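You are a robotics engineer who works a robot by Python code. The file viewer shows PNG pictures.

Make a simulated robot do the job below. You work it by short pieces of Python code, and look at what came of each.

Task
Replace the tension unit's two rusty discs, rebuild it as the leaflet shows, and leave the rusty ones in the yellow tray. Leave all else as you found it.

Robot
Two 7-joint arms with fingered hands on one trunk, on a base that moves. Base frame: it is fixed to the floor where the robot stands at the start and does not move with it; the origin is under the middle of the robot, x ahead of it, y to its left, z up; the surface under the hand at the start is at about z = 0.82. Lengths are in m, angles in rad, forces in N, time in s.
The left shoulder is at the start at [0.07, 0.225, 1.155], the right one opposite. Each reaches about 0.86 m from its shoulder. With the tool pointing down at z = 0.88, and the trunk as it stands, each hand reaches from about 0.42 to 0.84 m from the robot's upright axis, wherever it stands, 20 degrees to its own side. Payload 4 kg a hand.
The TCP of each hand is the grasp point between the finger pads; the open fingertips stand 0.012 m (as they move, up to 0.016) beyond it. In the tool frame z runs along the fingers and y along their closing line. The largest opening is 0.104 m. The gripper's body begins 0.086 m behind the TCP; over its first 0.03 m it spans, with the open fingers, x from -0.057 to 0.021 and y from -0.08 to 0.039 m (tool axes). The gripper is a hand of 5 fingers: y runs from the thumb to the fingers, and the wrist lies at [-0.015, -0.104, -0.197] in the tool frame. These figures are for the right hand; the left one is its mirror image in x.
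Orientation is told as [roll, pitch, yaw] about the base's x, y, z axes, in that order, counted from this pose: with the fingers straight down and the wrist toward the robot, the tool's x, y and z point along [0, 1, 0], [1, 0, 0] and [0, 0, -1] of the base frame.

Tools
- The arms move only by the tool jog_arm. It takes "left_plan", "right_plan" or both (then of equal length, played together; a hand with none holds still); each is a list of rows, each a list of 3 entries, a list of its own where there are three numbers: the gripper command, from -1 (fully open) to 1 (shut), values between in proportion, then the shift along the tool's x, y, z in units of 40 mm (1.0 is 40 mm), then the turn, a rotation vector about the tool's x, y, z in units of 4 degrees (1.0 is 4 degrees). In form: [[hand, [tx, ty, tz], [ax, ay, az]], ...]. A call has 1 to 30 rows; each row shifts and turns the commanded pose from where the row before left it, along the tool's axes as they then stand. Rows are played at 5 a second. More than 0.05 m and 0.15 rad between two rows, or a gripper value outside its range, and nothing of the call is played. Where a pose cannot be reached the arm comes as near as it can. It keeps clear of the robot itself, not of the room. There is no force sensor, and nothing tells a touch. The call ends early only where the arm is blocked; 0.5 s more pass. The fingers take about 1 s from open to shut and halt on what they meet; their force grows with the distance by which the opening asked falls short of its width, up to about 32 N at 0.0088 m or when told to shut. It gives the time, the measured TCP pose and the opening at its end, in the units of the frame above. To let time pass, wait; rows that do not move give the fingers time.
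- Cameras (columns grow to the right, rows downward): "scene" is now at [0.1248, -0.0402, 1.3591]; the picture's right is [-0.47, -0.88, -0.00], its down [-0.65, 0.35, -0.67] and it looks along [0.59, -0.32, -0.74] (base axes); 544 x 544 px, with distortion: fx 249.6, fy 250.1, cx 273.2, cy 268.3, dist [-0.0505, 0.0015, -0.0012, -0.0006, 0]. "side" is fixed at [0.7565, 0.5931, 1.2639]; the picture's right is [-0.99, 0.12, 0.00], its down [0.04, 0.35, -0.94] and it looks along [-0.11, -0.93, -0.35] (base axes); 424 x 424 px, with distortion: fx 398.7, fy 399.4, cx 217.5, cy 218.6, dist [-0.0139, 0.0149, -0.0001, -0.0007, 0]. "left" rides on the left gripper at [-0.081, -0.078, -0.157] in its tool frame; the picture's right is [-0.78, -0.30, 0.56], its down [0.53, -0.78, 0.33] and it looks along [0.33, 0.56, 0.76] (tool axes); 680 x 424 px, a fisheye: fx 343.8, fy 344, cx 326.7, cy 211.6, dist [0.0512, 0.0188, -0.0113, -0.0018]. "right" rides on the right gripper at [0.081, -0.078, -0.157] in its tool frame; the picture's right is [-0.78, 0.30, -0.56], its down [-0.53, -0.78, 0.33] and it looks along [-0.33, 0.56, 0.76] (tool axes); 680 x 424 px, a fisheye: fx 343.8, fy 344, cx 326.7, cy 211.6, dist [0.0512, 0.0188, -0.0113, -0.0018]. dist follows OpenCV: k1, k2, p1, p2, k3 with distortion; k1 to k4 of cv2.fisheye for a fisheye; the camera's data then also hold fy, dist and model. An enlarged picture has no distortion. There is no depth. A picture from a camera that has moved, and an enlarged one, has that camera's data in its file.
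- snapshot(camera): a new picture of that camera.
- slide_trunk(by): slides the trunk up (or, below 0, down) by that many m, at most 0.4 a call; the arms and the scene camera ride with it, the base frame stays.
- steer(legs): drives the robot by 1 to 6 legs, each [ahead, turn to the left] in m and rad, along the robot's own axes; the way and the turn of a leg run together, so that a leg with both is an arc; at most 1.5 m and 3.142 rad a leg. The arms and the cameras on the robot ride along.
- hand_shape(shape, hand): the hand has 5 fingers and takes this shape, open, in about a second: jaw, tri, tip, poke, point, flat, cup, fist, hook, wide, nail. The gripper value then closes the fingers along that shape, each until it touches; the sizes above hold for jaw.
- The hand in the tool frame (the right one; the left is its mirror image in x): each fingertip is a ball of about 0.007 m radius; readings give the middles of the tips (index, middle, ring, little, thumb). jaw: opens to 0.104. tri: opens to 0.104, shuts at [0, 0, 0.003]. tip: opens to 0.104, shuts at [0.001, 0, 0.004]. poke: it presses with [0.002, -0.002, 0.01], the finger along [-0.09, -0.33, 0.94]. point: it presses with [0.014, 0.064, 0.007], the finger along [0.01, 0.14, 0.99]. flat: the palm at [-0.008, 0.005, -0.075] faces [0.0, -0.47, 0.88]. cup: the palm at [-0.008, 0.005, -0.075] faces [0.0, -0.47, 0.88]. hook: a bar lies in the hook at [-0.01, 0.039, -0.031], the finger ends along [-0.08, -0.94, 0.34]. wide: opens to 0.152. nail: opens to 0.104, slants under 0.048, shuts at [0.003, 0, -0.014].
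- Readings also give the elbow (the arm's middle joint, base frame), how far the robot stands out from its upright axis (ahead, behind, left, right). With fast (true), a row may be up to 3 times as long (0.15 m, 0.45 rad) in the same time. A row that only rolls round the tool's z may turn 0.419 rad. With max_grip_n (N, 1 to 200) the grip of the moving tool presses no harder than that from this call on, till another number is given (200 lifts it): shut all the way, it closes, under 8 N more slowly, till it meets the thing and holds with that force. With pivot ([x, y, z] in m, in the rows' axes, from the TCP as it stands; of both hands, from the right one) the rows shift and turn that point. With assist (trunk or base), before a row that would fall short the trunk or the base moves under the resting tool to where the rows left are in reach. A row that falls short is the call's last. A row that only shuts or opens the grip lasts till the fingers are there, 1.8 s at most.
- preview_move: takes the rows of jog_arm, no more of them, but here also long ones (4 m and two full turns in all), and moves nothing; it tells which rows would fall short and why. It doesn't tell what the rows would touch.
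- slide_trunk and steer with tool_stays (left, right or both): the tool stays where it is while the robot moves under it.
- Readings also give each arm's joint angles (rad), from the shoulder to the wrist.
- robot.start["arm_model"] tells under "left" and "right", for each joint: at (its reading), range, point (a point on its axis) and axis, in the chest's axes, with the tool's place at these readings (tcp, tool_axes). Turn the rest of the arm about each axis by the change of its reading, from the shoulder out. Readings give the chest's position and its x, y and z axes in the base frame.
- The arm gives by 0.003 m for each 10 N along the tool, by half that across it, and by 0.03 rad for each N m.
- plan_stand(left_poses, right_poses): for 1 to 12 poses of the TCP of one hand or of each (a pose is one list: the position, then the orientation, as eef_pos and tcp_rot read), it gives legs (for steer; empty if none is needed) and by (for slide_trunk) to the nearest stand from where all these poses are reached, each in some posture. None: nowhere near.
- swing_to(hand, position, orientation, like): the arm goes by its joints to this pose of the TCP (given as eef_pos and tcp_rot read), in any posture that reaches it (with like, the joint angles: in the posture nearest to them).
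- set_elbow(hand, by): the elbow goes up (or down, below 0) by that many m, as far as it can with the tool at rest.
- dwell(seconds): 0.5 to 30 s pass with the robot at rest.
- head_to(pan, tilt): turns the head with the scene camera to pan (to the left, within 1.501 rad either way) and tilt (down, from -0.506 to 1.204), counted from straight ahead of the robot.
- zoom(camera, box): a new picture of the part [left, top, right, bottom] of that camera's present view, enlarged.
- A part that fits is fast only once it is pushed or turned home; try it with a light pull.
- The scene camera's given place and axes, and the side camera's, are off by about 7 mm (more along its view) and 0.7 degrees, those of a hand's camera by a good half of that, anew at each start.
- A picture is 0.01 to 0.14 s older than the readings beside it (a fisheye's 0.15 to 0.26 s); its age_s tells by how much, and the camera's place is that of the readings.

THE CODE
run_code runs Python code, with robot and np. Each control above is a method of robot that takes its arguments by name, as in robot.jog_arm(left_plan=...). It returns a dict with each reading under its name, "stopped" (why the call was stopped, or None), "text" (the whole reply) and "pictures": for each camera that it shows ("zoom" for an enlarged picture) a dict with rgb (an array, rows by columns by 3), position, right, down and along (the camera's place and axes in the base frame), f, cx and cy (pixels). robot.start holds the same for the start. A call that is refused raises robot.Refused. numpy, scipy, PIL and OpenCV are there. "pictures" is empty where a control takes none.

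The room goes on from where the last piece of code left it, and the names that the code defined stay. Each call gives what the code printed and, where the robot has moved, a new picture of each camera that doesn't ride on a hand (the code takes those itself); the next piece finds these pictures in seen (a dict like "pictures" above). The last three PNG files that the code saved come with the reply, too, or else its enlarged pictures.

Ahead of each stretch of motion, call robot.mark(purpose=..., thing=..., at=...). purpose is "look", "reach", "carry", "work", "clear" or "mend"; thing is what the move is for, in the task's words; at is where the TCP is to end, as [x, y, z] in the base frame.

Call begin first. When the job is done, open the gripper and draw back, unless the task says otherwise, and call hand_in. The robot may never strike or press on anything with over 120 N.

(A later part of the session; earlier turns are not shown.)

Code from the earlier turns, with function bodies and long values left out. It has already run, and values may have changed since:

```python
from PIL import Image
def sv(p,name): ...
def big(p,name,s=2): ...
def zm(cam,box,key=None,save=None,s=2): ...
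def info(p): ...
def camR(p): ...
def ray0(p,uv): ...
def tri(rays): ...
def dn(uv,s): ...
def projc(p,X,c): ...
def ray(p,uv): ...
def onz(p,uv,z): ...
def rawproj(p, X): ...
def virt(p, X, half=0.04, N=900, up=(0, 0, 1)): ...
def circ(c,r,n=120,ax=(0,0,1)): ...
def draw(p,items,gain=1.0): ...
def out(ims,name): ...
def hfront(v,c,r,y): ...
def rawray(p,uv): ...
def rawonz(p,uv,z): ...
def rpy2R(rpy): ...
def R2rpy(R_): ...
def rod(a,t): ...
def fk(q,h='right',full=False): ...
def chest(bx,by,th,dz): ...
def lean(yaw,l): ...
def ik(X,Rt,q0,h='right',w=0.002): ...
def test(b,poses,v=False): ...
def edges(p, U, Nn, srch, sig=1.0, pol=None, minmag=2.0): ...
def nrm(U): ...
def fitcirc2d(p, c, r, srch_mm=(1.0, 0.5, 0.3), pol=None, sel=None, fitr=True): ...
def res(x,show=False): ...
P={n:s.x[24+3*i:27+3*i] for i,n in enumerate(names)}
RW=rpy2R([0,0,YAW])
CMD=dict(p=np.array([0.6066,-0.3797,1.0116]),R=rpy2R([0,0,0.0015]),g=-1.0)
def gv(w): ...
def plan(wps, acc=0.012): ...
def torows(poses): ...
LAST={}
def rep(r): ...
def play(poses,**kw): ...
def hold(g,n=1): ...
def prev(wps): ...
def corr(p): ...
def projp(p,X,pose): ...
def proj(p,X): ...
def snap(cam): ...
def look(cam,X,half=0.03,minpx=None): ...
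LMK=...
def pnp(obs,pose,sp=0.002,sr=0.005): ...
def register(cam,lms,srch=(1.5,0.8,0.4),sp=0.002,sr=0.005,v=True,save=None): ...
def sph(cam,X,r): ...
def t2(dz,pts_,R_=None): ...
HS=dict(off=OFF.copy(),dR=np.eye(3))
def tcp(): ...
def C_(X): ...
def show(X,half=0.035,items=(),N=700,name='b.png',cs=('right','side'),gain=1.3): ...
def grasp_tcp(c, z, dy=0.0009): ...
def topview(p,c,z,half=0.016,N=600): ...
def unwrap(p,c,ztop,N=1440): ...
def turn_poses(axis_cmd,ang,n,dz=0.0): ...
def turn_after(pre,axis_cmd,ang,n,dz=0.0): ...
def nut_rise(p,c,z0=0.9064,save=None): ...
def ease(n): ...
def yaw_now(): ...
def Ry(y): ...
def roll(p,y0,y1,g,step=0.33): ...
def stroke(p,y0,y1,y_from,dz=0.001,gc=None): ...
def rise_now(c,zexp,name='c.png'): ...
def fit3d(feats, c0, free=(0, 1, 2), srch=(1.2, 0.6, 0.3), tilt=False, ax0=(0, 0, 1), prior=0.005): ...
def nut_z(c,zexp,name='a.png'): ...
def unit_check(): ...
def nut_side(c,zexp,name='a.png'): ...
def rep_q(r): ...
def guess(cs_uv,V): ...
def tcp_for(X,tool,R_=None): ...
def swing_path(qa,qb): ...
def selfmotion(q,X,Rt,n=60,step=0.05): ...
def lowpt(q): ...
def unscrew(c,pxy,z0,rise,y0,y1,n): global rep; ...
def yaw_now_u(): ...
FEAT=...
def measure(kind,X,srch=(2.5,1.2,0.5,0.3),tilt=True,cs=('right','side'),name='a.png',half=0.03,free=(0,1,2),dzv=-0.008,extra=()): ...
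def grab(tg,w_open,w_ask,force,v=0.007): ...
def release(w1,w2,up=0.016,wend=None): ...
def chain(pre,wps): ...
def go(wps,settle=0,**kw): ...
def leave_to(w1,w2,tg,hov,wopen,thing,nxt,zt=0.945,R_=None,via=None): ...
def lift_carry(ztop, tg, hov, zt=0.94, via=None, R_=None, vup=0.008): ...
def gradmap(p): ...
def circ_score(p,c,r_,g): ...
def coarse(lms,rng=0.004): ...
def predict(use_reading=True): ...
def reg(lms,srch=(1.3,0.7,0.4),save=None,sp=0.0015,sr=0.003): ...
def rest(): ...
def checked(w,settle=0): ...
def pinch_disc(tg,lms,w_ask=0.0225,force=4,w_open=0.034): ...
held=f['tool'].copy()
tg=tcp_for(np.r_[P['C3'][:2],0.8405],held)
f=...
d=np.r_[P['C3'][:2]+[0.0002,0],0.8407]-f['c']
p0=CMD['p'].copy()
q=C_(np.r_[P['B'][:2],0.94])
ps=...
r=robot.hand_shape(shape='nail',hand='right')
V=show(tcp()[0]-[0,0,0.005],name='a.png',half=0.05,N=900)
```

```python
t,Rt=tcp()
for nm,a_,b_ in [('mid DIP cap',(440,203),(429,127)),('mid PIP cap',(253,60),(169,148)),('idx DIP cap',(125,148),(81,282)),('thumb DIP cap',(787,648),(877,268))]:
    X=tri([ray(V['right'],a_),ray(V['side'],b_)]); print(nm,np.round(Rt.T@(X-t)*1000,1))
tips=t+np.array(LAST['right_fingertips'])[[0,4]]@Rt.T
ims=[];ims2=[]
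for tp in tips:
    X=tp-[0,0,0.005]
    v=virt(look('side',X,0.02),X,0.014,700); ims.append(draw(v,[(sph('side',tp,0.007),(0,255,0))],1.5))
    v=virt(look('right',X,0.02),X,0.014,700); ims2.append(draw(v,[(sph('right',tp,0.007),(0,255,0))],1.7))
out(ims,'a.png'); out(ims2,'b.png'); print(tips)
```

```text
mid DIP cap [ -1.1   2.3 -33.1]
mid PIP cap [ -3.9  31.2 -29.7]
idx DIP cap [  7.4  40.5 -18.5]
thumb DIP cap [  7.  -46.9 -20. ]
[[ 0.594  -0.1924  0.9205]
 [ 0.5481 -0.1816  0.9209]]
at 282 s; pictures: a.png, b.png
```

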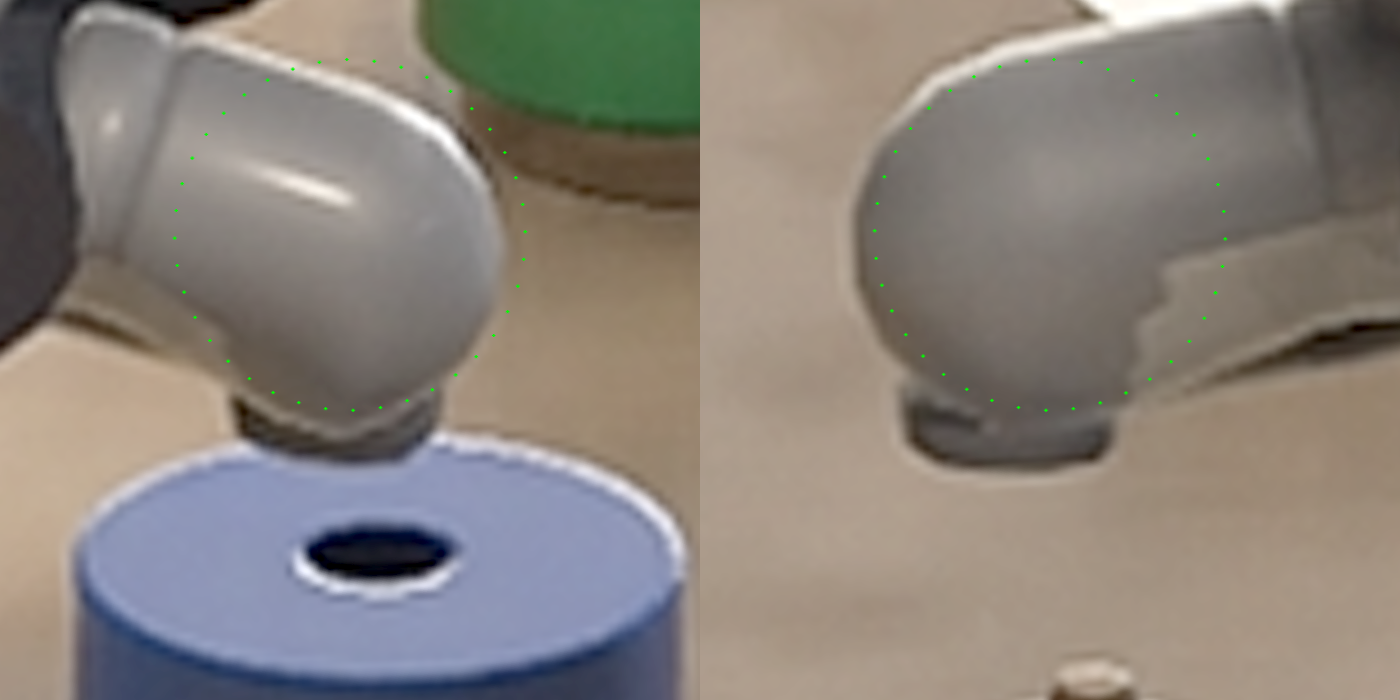

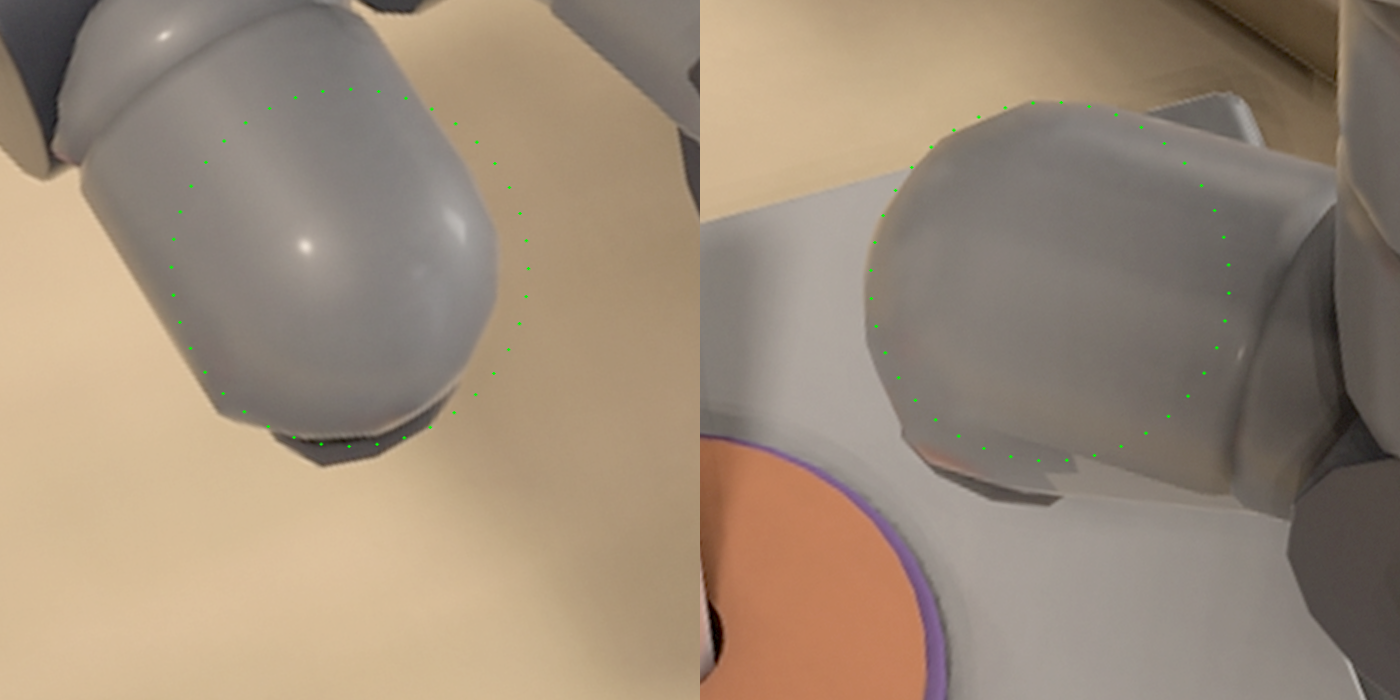

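```python
RN=Ry(-0.05)
def nail_tcp(c,zn): return np.r_[np.array(c[:2])-RN[:2,0]*0.002-RN[:2,1]*0.0002,zn-0.0077]
ZF=0.8605
tg=nail_tcp(P['B'],ZF+0.0012)
go([dict(p=C_(tg)+[0,0,0.036],R=RN,v=0.01),dict(p=C_(tg),g=gv(0.034),v=0.008)]); rest(); print(LAST['right_fingertips'],LAST['right_opening'])
def nailview(c,lms,name='a.png'):
    reg(lms)
    X=np.r_[c[:2],ZF]; t,Rt=tcp()
    print('post in tool',np.round(Rt.T@(X-t)*1000,1))
    v=virt(look('side',X,0.03),X+[0,0,0.003],0.028,1400); im=draw(v,[],1.6)[400:950]
    v2=virt(look('right',X,0.033),X,0.03,700); v3=virt(look('scene',X,0.033),X,0.03,700)
    Image.fromarray(np.vstack([im,np.hstack([draw(v2,[],1.5),draw(v3,[],1.5)])])).save(name); return v,v2
v,v2=nailview(P['B'],['g','r','b','G','R','B'])
```

```text
t 284.8 cmd [ 0.5743 -0.1917  0.8525] err mm [-0.8  0.2  1. ] rot [-0.004  0.003 -0.001] open 0.0346 stopped None chest z 1.1547
  tips [[2.0, 24.5, -14.1], [-9.7, -4.5, -46.9], [2.1, -26.4, -14.7]] q [1.292, 1.016, -1.665, 2.328, 0.586, -1.358, 1.508]
   ["right joints allow a turn about the tool's z of: [1.571, -4.189]"]
[[0.002, 0.0245, -0.0141], [-0.0097, -0.0045, -0.0469], [-0.0256, -0.0067, -0.0562], [-0.0361, -0.0077, -0.062], [0.0021, -0.0264, -0.0147]] 0.0346
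right shift mm [0.34 0.75 0.22] rot mrad [-3.8  1.4 -2.3] {'g': 0.12, 'r': 0.04, 'b': 0.05, 'G': 0.09, 'R': 0.08, 'B': 0.07}
  true tcp [ 0.5717 -0.1909  0.855 ] off [-2.57  0.81  2.42] dR mrad [-2.3  0.9 -0.8] coarse [-0.4  0. ]
post in tool [ 2.1  0.2 -5.5]
at 285 s; pictures: scene, side, a.png
```

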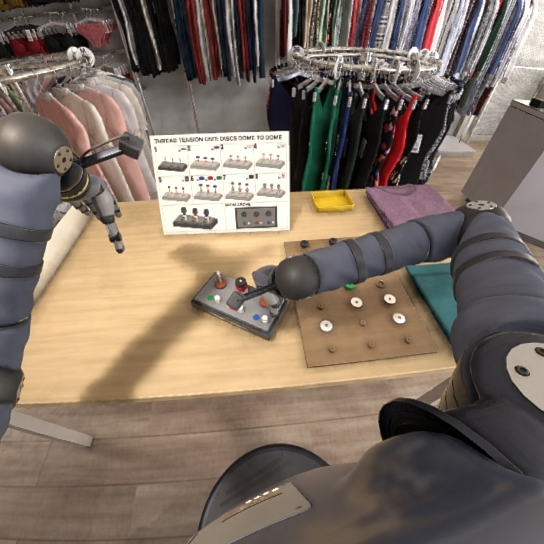

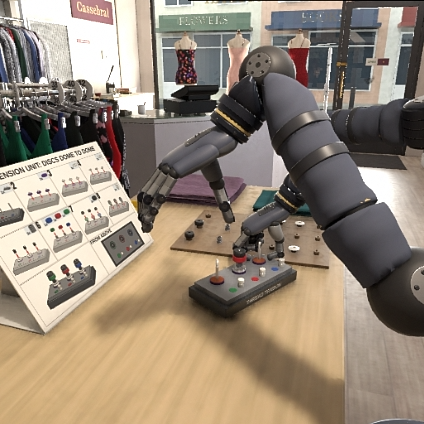

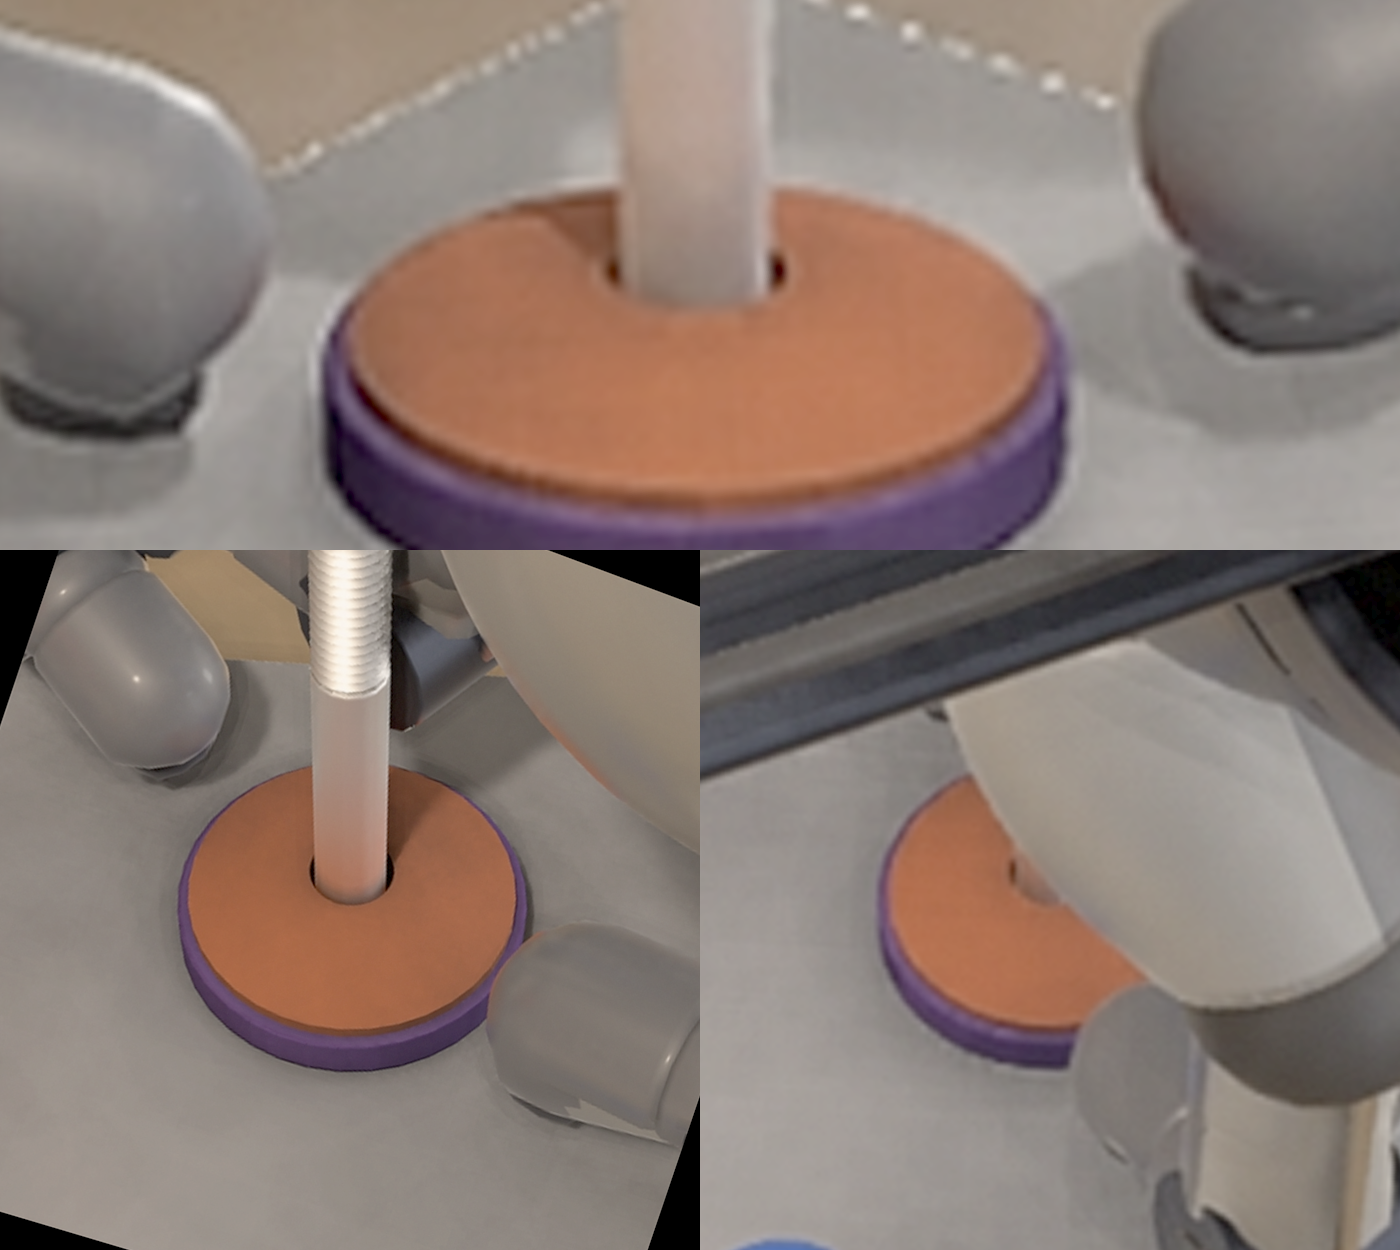

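```python
def nailzoom():
    t,Rt=tcp(); tips=t+np.array(LAST['right_fingertips'])[[0,4]]@Rt.T; VV=[]
    for tp in tips:
        X=tp-[0,0,0.006]
        VV.append((virt(look('side',X,0.02),X,0.012,600),virt(look('right',X,0.02),X,0.012,600)))
    Image.fromarray(np.vstack([np.hstack([draw(VV[0][k],[],1.6),draw(VV[1][k],[],1.6)]) for k in (0,1)])).save('a.png'); return VV
VV=nailzoom()
```

```text
at 285 s; pictures: a.png
```

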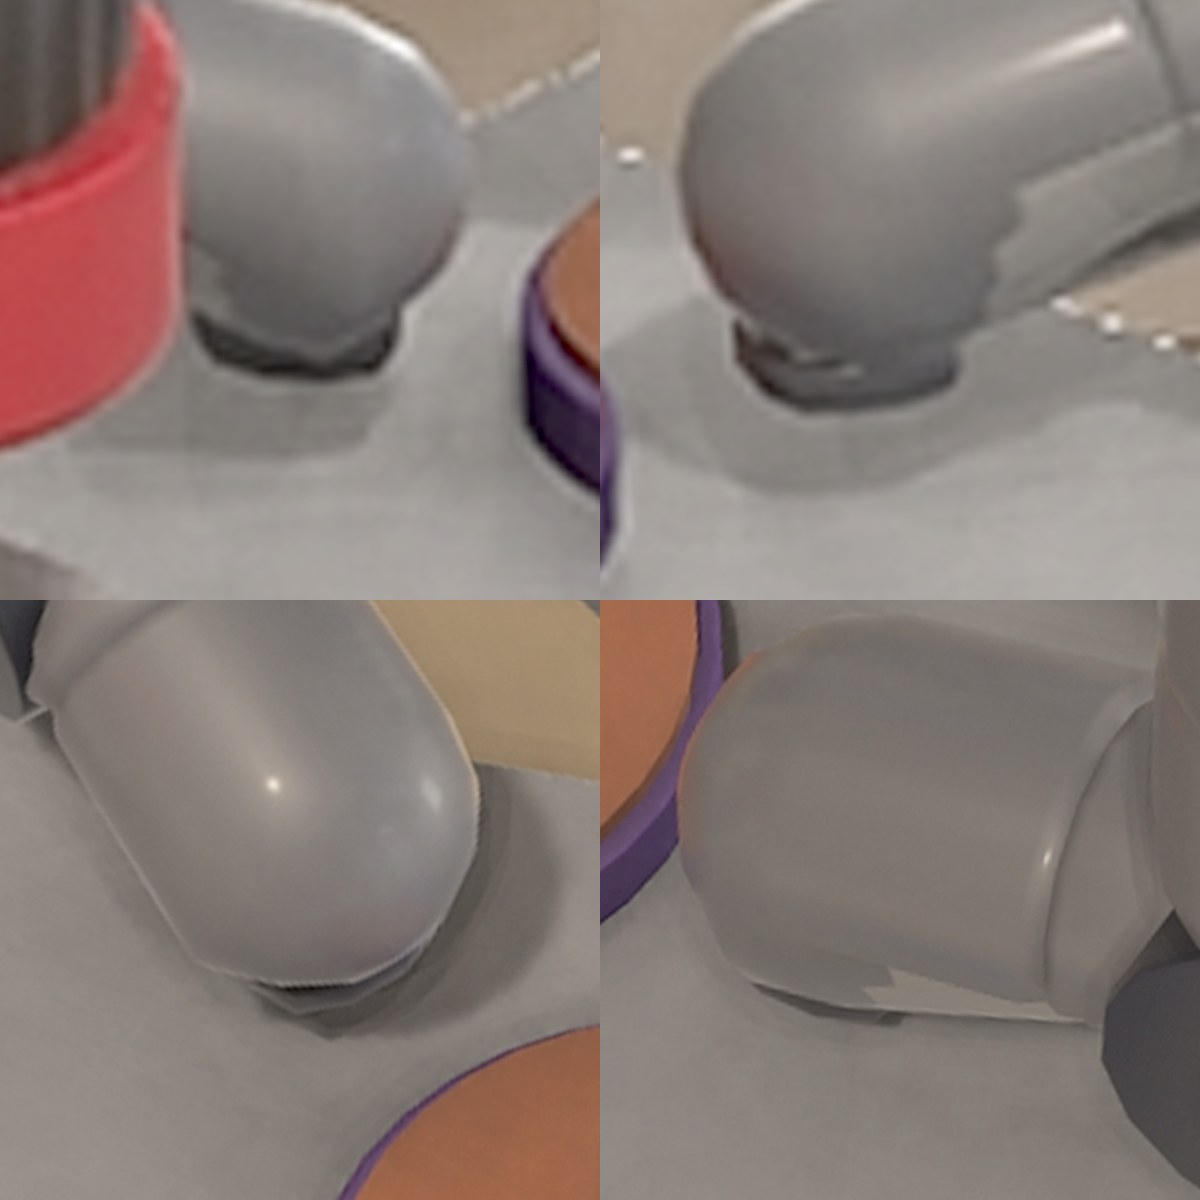

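```python
t,Rt=tcp()
for nm,k,s_,r_ in [('index inner corner',0,(362,378),(300,413)),('thumb inner corner',1,(205,411),(205,411)),('thumb outer',1,(350,388),(300,424))]:
    rs=[ray(VV[k][0],s_),ray(VV[k][1],r_)]; X=tri(rs); miss=np.linalg.norm(np.cross(X-rs[0][0],rs[0][1]))*2000
    print(nm,'tool',np.round(Rt.T@(X-t)*1000,1),'over felt %.2f'%((X[2]-ZF)*1000),'miss %.2f'%miss)
FEAT['low']=lambda p,c:[(p,0,.014,(-1,0.1),None),(p,.0028,.0036,(-1,1),None),(p,-.0012,.014,(0.3,1),None)]
f=measure('low',np.r_[P['B'][:2],ZF+0.0012],tilt=False,srch=(0.5,0.3,0.2),name='b.png',dzv=0,half=0.022)
```

```text
index inner corner tool [ 3.9 22.1 -5.1] over felt -0.42 miss 0.54
thumb inner corner tool [  5.7 -23.2  -4.9] over felt -0.64 miss 3.20
thumb outer tool [  5.3 -28.2  -5.9] over felt 0.36 miss 0.90
low at [ 0.5721 -0.189   0.8619] tilt deg [0. 0.] in tool mm [ 1.9  0.2 -6.9] ['39/39', '63/63', '36/36', '31/46', '55/81', '20/33']
at 285 s; pictures: b.png
```

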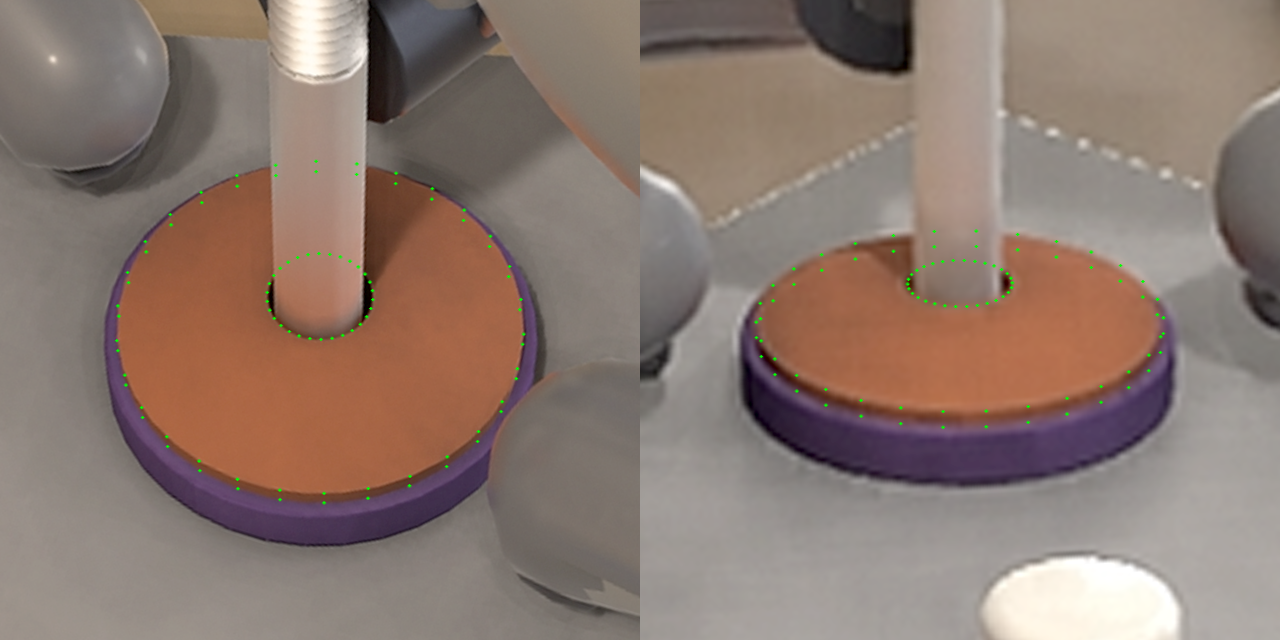

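```python
play(hold(gv(0.028),2),max_grip_n=3); rest(); print(LAST['right_fingertips'],LAST['right_opening'])
v,v2=nailview(P['B'],['g','r','b','G','R','B'],name='b.png')
VV=nailzoom()
```

```text
t 286.8 cmd [ 0.5743 -0.1917  0.8525] err mm [-0.9  0.3  1.2] rot [-0.003  0.004  0.003] open 0.0281 stopped None chest z 1.1547
  tips [[2.2, 21.8, -14.5], [-9.7, -4.5, -46.9], [2.4, -22.3, -14.8]] q [1.292, 1.018, -1.665, 2.328, 0.586, -1.358, 1.508]
   ["right joints allow a turn about the tool's z of: [1.571, -4.189]"]
[[0.002, 0.0208, -0.0126], [-0.0097, -0.0045, -0.0469], [-0.0259, -0.007, -0.0551], [-0.0369, -0.0075, -0.0615], [0.0024, -0.0223, -0.0148]] 0.0274
right shift mm [0.36 0.62 0.04] rot mrad [-3.   1.8 -2.1] {'g': 0.12, 'r': 0.05, 'b': 0.03, 'G': 0.09, 'R': 0.07, 'B': 0.06}
  true tcp [ 0.5717 -0.1909  0.855 ] off [-2.61  0.8   2.5 ] dR mrad [-1.5  1.3 -0.6] coarse [-0.4  0. ]
post in tool [ 2.1  0.3 -5.5]
at 287 s; pictures: scene, side, b.png, a.png
```

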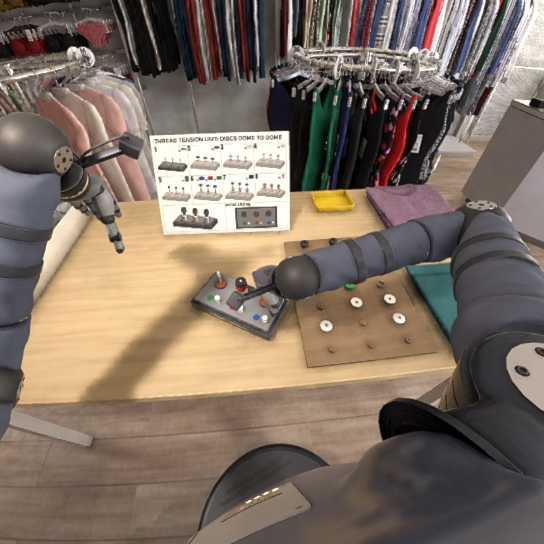

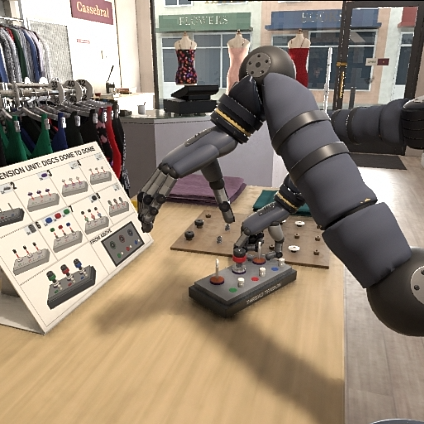

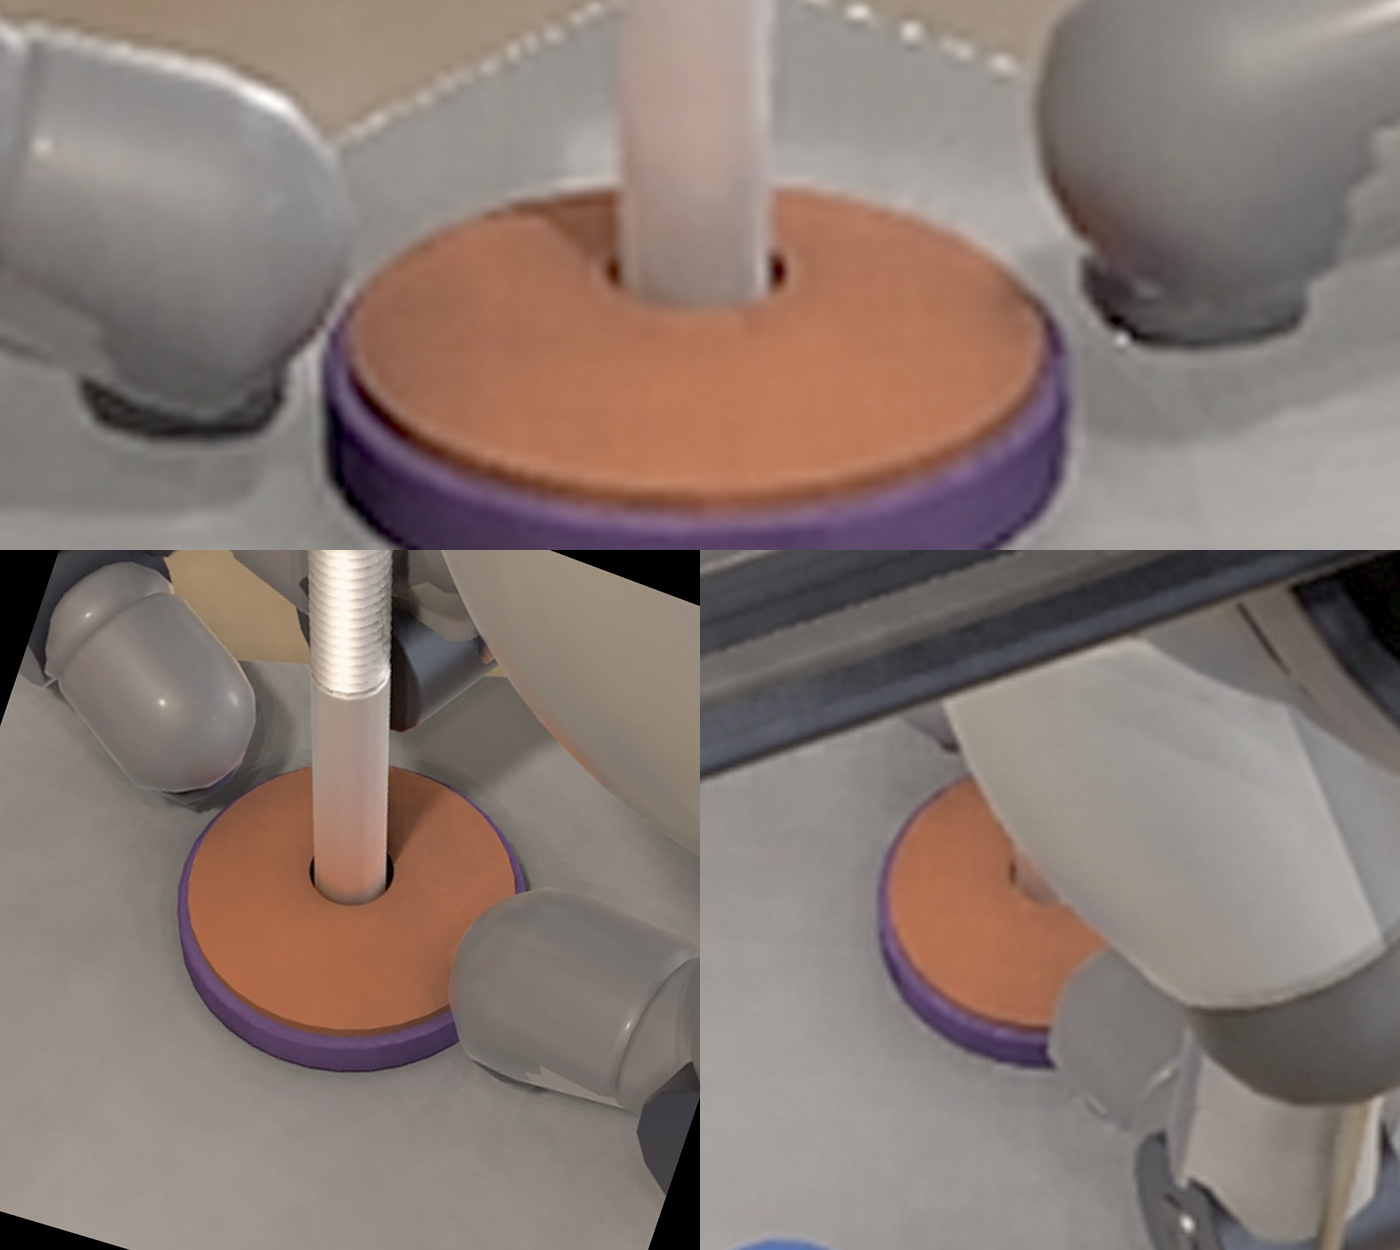

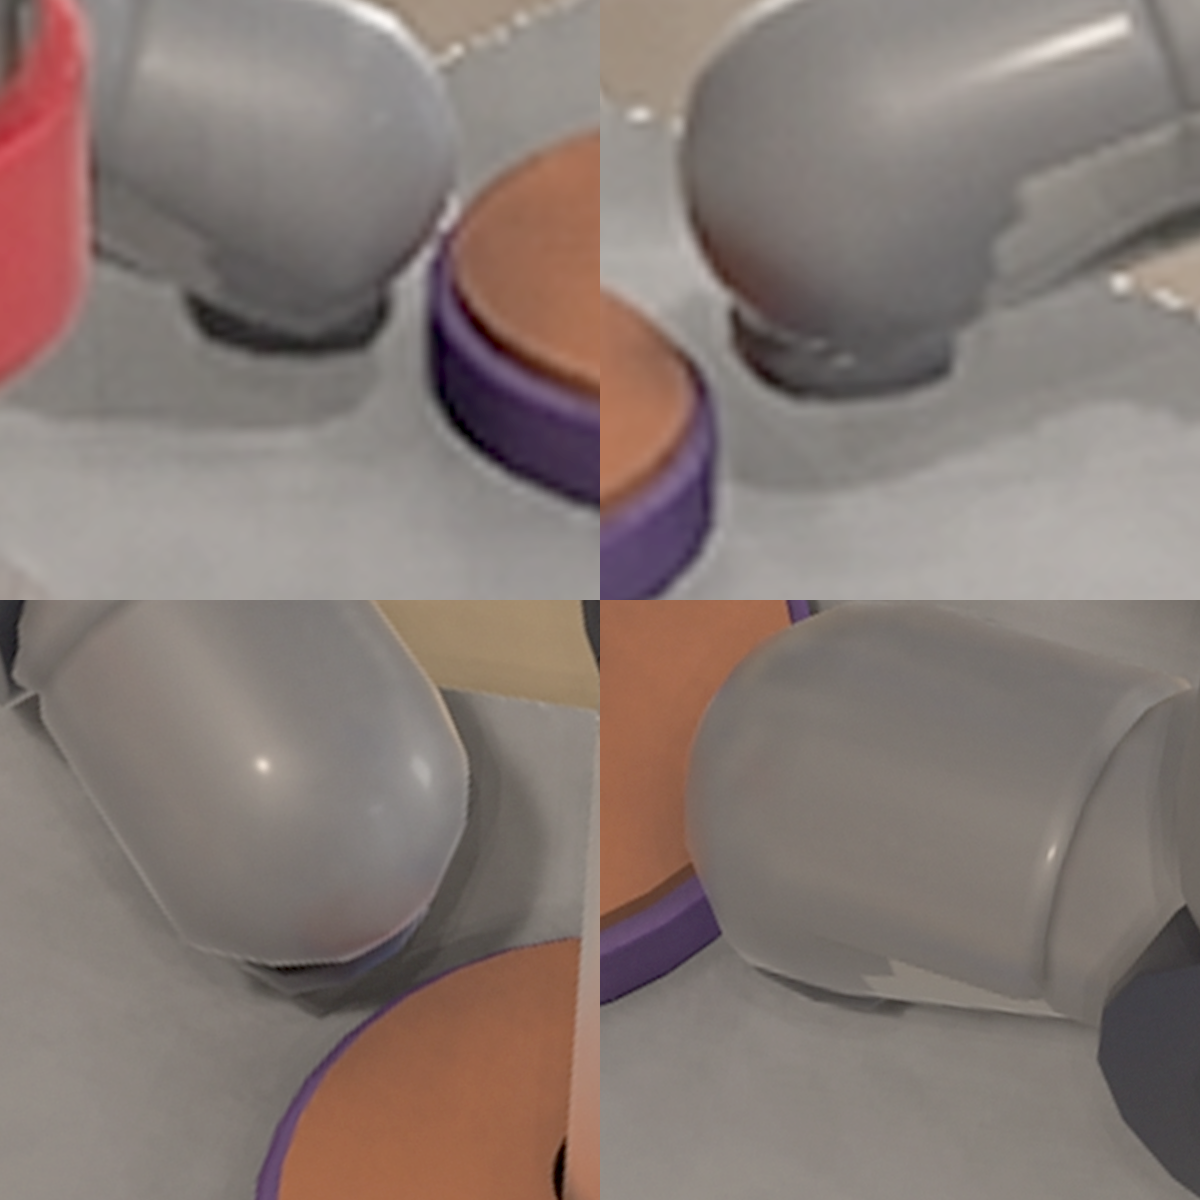

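```python
t,Rt=tcp()
def edge_xz(vs,us,vr,ur):
    # edge along the tool's y: meet the side ray with the plane of the hand camera's ray
    o1,d1=ray(vs,us); o2,d2=ray(vr,ur); n=np.cross(d2,Rt[:,1]); X=o1+d1*((o2-o1)@n)/(d1@n)
    return np.round(Rt.T@(X-t)*1000,1),round((X[2]-ZF)*1000,2)
print('index',edge_xz(VV[0][0],(330,354),VV[0][1],(293,395)))
print('thumb',edge_xz(VV[1][0],(225,401),VV[1][1],(225,403)),edge_xz(VV[1][0],(330,382),VV[1][1],(290,412)))
```

```text
index (array([ 4.7, 20. , -5.4]), np.float64(-0.06))
thumb (array([  7.2, -18.2,  -7. ]), np.float64(1.57)) (array([  6. , -22.8,  -6.8]), np.float64(1.36))
at 287 s; pictures: none, as the robot has not moved
```

```python
RN2=RN@rod([1,0,0],-0.04); piv=np.array([0.002,0,-0.0055])
p=CMD['p']+RN@piv-RN2@piv-[0,0,0.0005]
play([(p,RN2,CMD['g'])]); rest(); print(LAST['right_fingertips'],LAST['right_opening'])
v,v2=nailview(P['B'],['g','r','b','G','R','B'],name='b.png')
VV=nailzoom()
```

```text
t 288.0 cmd [ 0.5745 -0.1917  0.852 ] err mm [ 0.1 -0.5  0.6] rot [ 0.002 -0.002  0.002] open 0.0276 stopped None chest z 1.1547
  tips [[2.0, 20.8, -12.6], [-9.7, -4.5, -46.9], [2.4, -22.3, -14.8]] q [1.272, 1.025, -1.672, 2.347, 0.513, -1.356, 1.534]
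   ["right joints allow a turn about the tool's z of: [1.571, -4.363]"]
[[0.002, 0.0208, -0.0126], [-0.0097, -0.0045, -0.0469], [-0.0259, -0.007, -0.0551], [-0.0369, -0.0075, -0.0615], [0.0024, -0.0223, -0.0148]] 0.0276
right shift mm [-0.94  0.15  0.72] rot mrad [ 0.2 -2.8 -1.5] {'g': 0.1, 'r': 0.04, 'b': 0.03, 'G': 0.12, 'R': 0.06, 'B': 0.06}
  true tcp [ 0.5722 -0.1909  0.8548] off [-2.29  0.84  2.79] dR mrad [ 1.7 -3.3  0. ] coarse [-0.8 -0.6]
post in tool [ 2.1 -0.  -5.7]
at 288 s; pictures: scene, side, b.png, a.png
```

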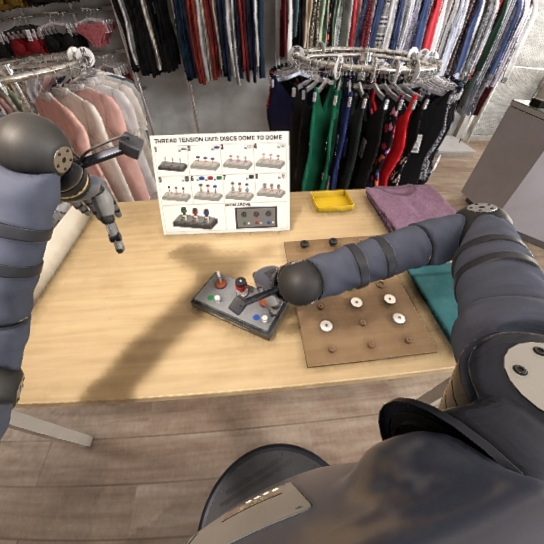

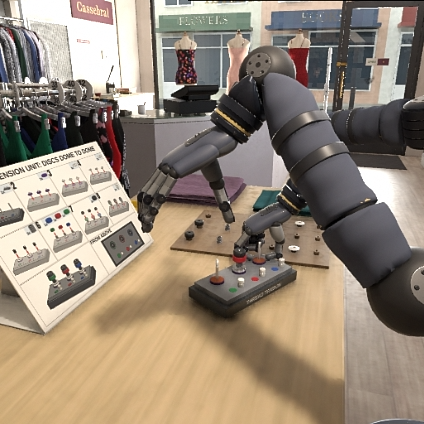

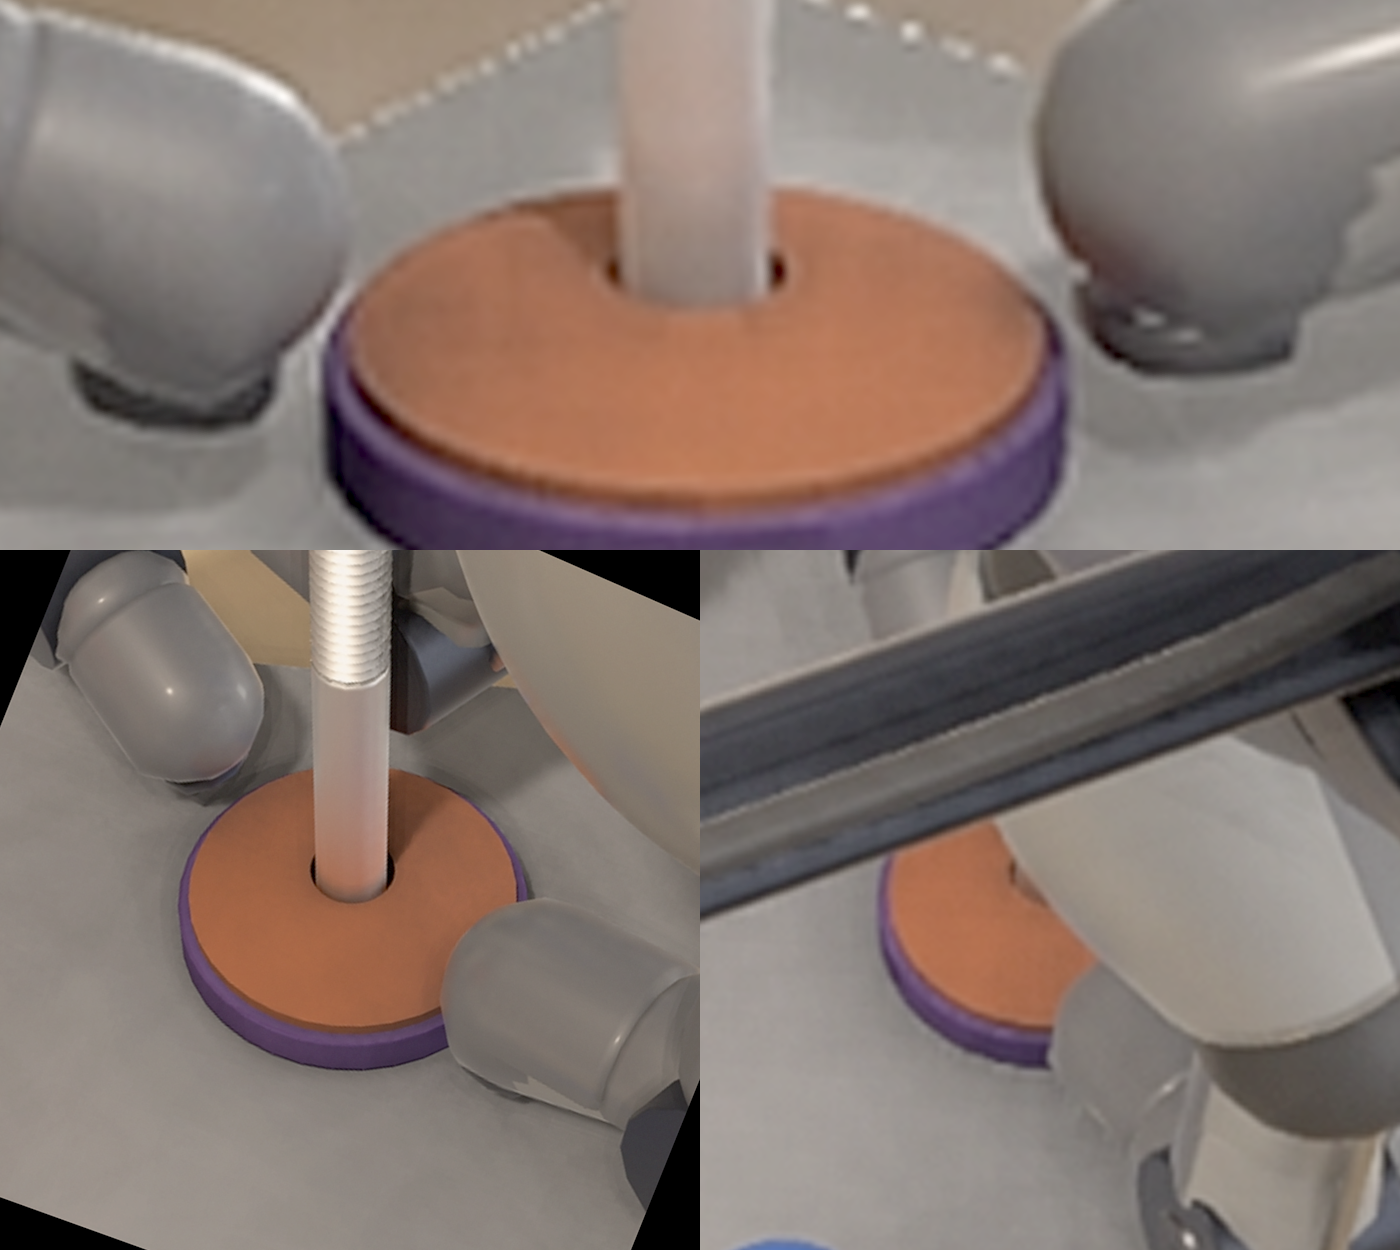

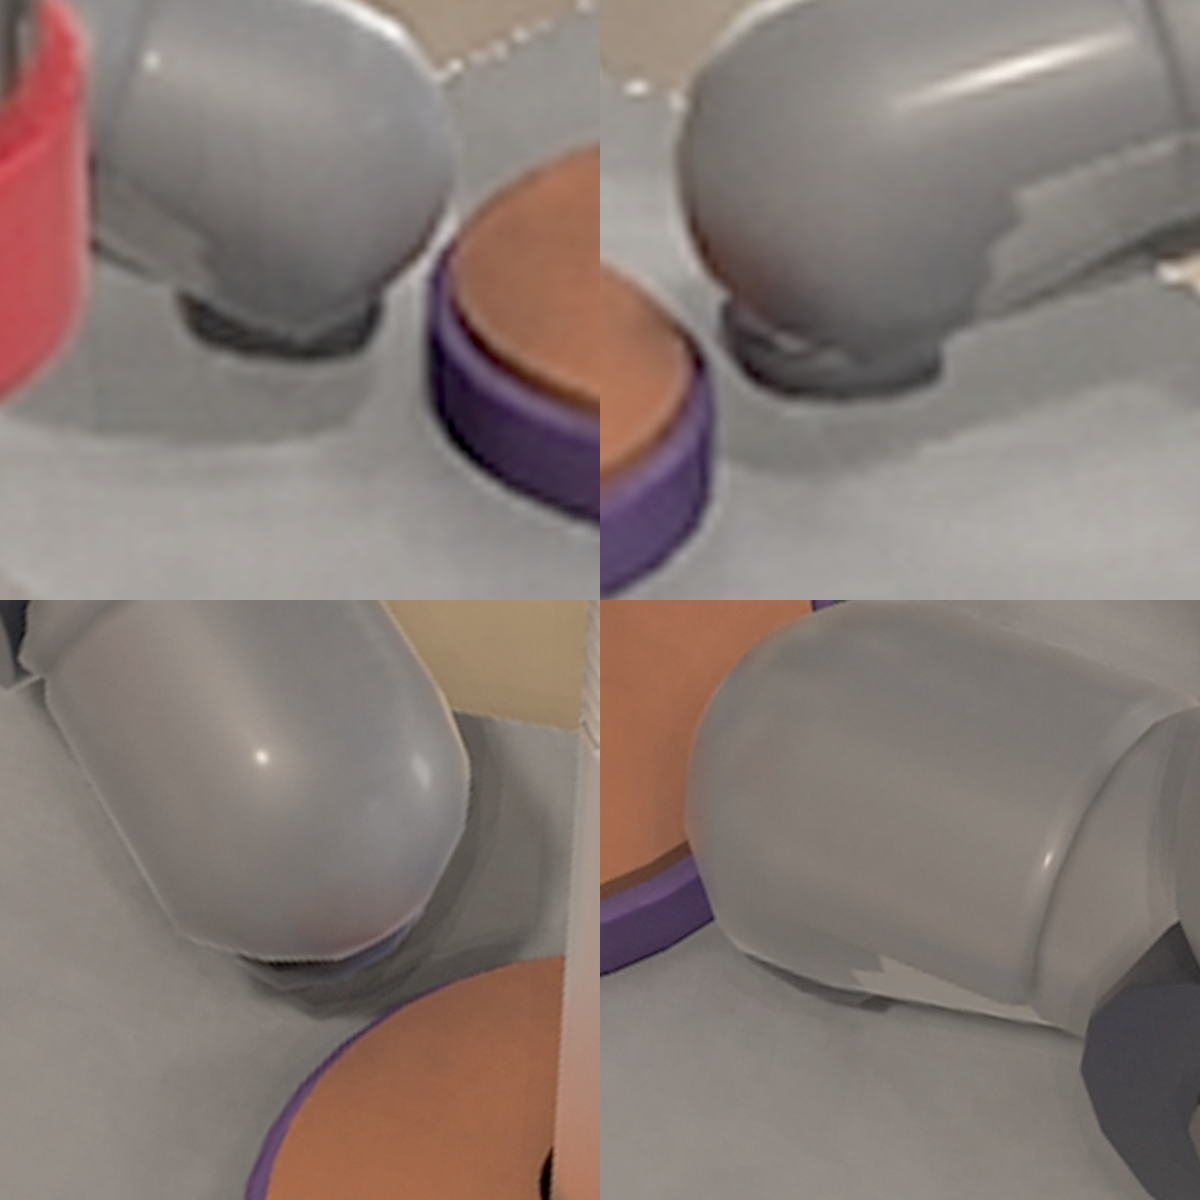

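```python
play(hold(gv(0.014),3),max_grip_n=4); rest(); print(LAST['right_fingertips'],LAST['right_opening'])
v,v2=nailview(P['B'],['g','r','b','G','R','B'],name='b.png')
```

```text
t 289.7 cmd [ 0.5745 -0.1917  0.852 ] err mm [-0.3 -0.4  0.8] rot [ 0.002 -0.002  0.002] open 0.0213 stopped None chest z 1.1547
  tips [[2.4, 17.8, -12.8], [-9.4, -4.3, -52.9], [2.3, -20.3, -14.8]] q [1.272, 1.025, -1.672, 2.349, 0.513, -1.356, 1.534]
   ["right joints allow a turn about the tool's z of: [1.571, -4.363]"]
[[0.0024, 0.0178, -0.0128], [-0.0093, -0.003, -0.0552], [-0.0249, -0.0056, -0.0623], [-0.0366, -0.0061, -0.0681], [0.0023, -0.0203, -0.0148]] 0.021
right shift mm [-0.77  0.2   0.73] rot mrad [-0.1 -2.4 -1.7] {'g': 0.09, 'r': 0.04, 'b': 0.03, 'G': 0.12, 'R': 0.04, 'B': 0.05}
  true tcp [ 0.5722 -0.1908  0.8551] off [-2.29  0.91  3.09] dR mrad [ 1.4 -2.9 -0.2] coarse [-0.6 -0.6]
post in tool [ 2.  -0.  -5.4]
at 290 s; pictures: scene, side, b.png
```

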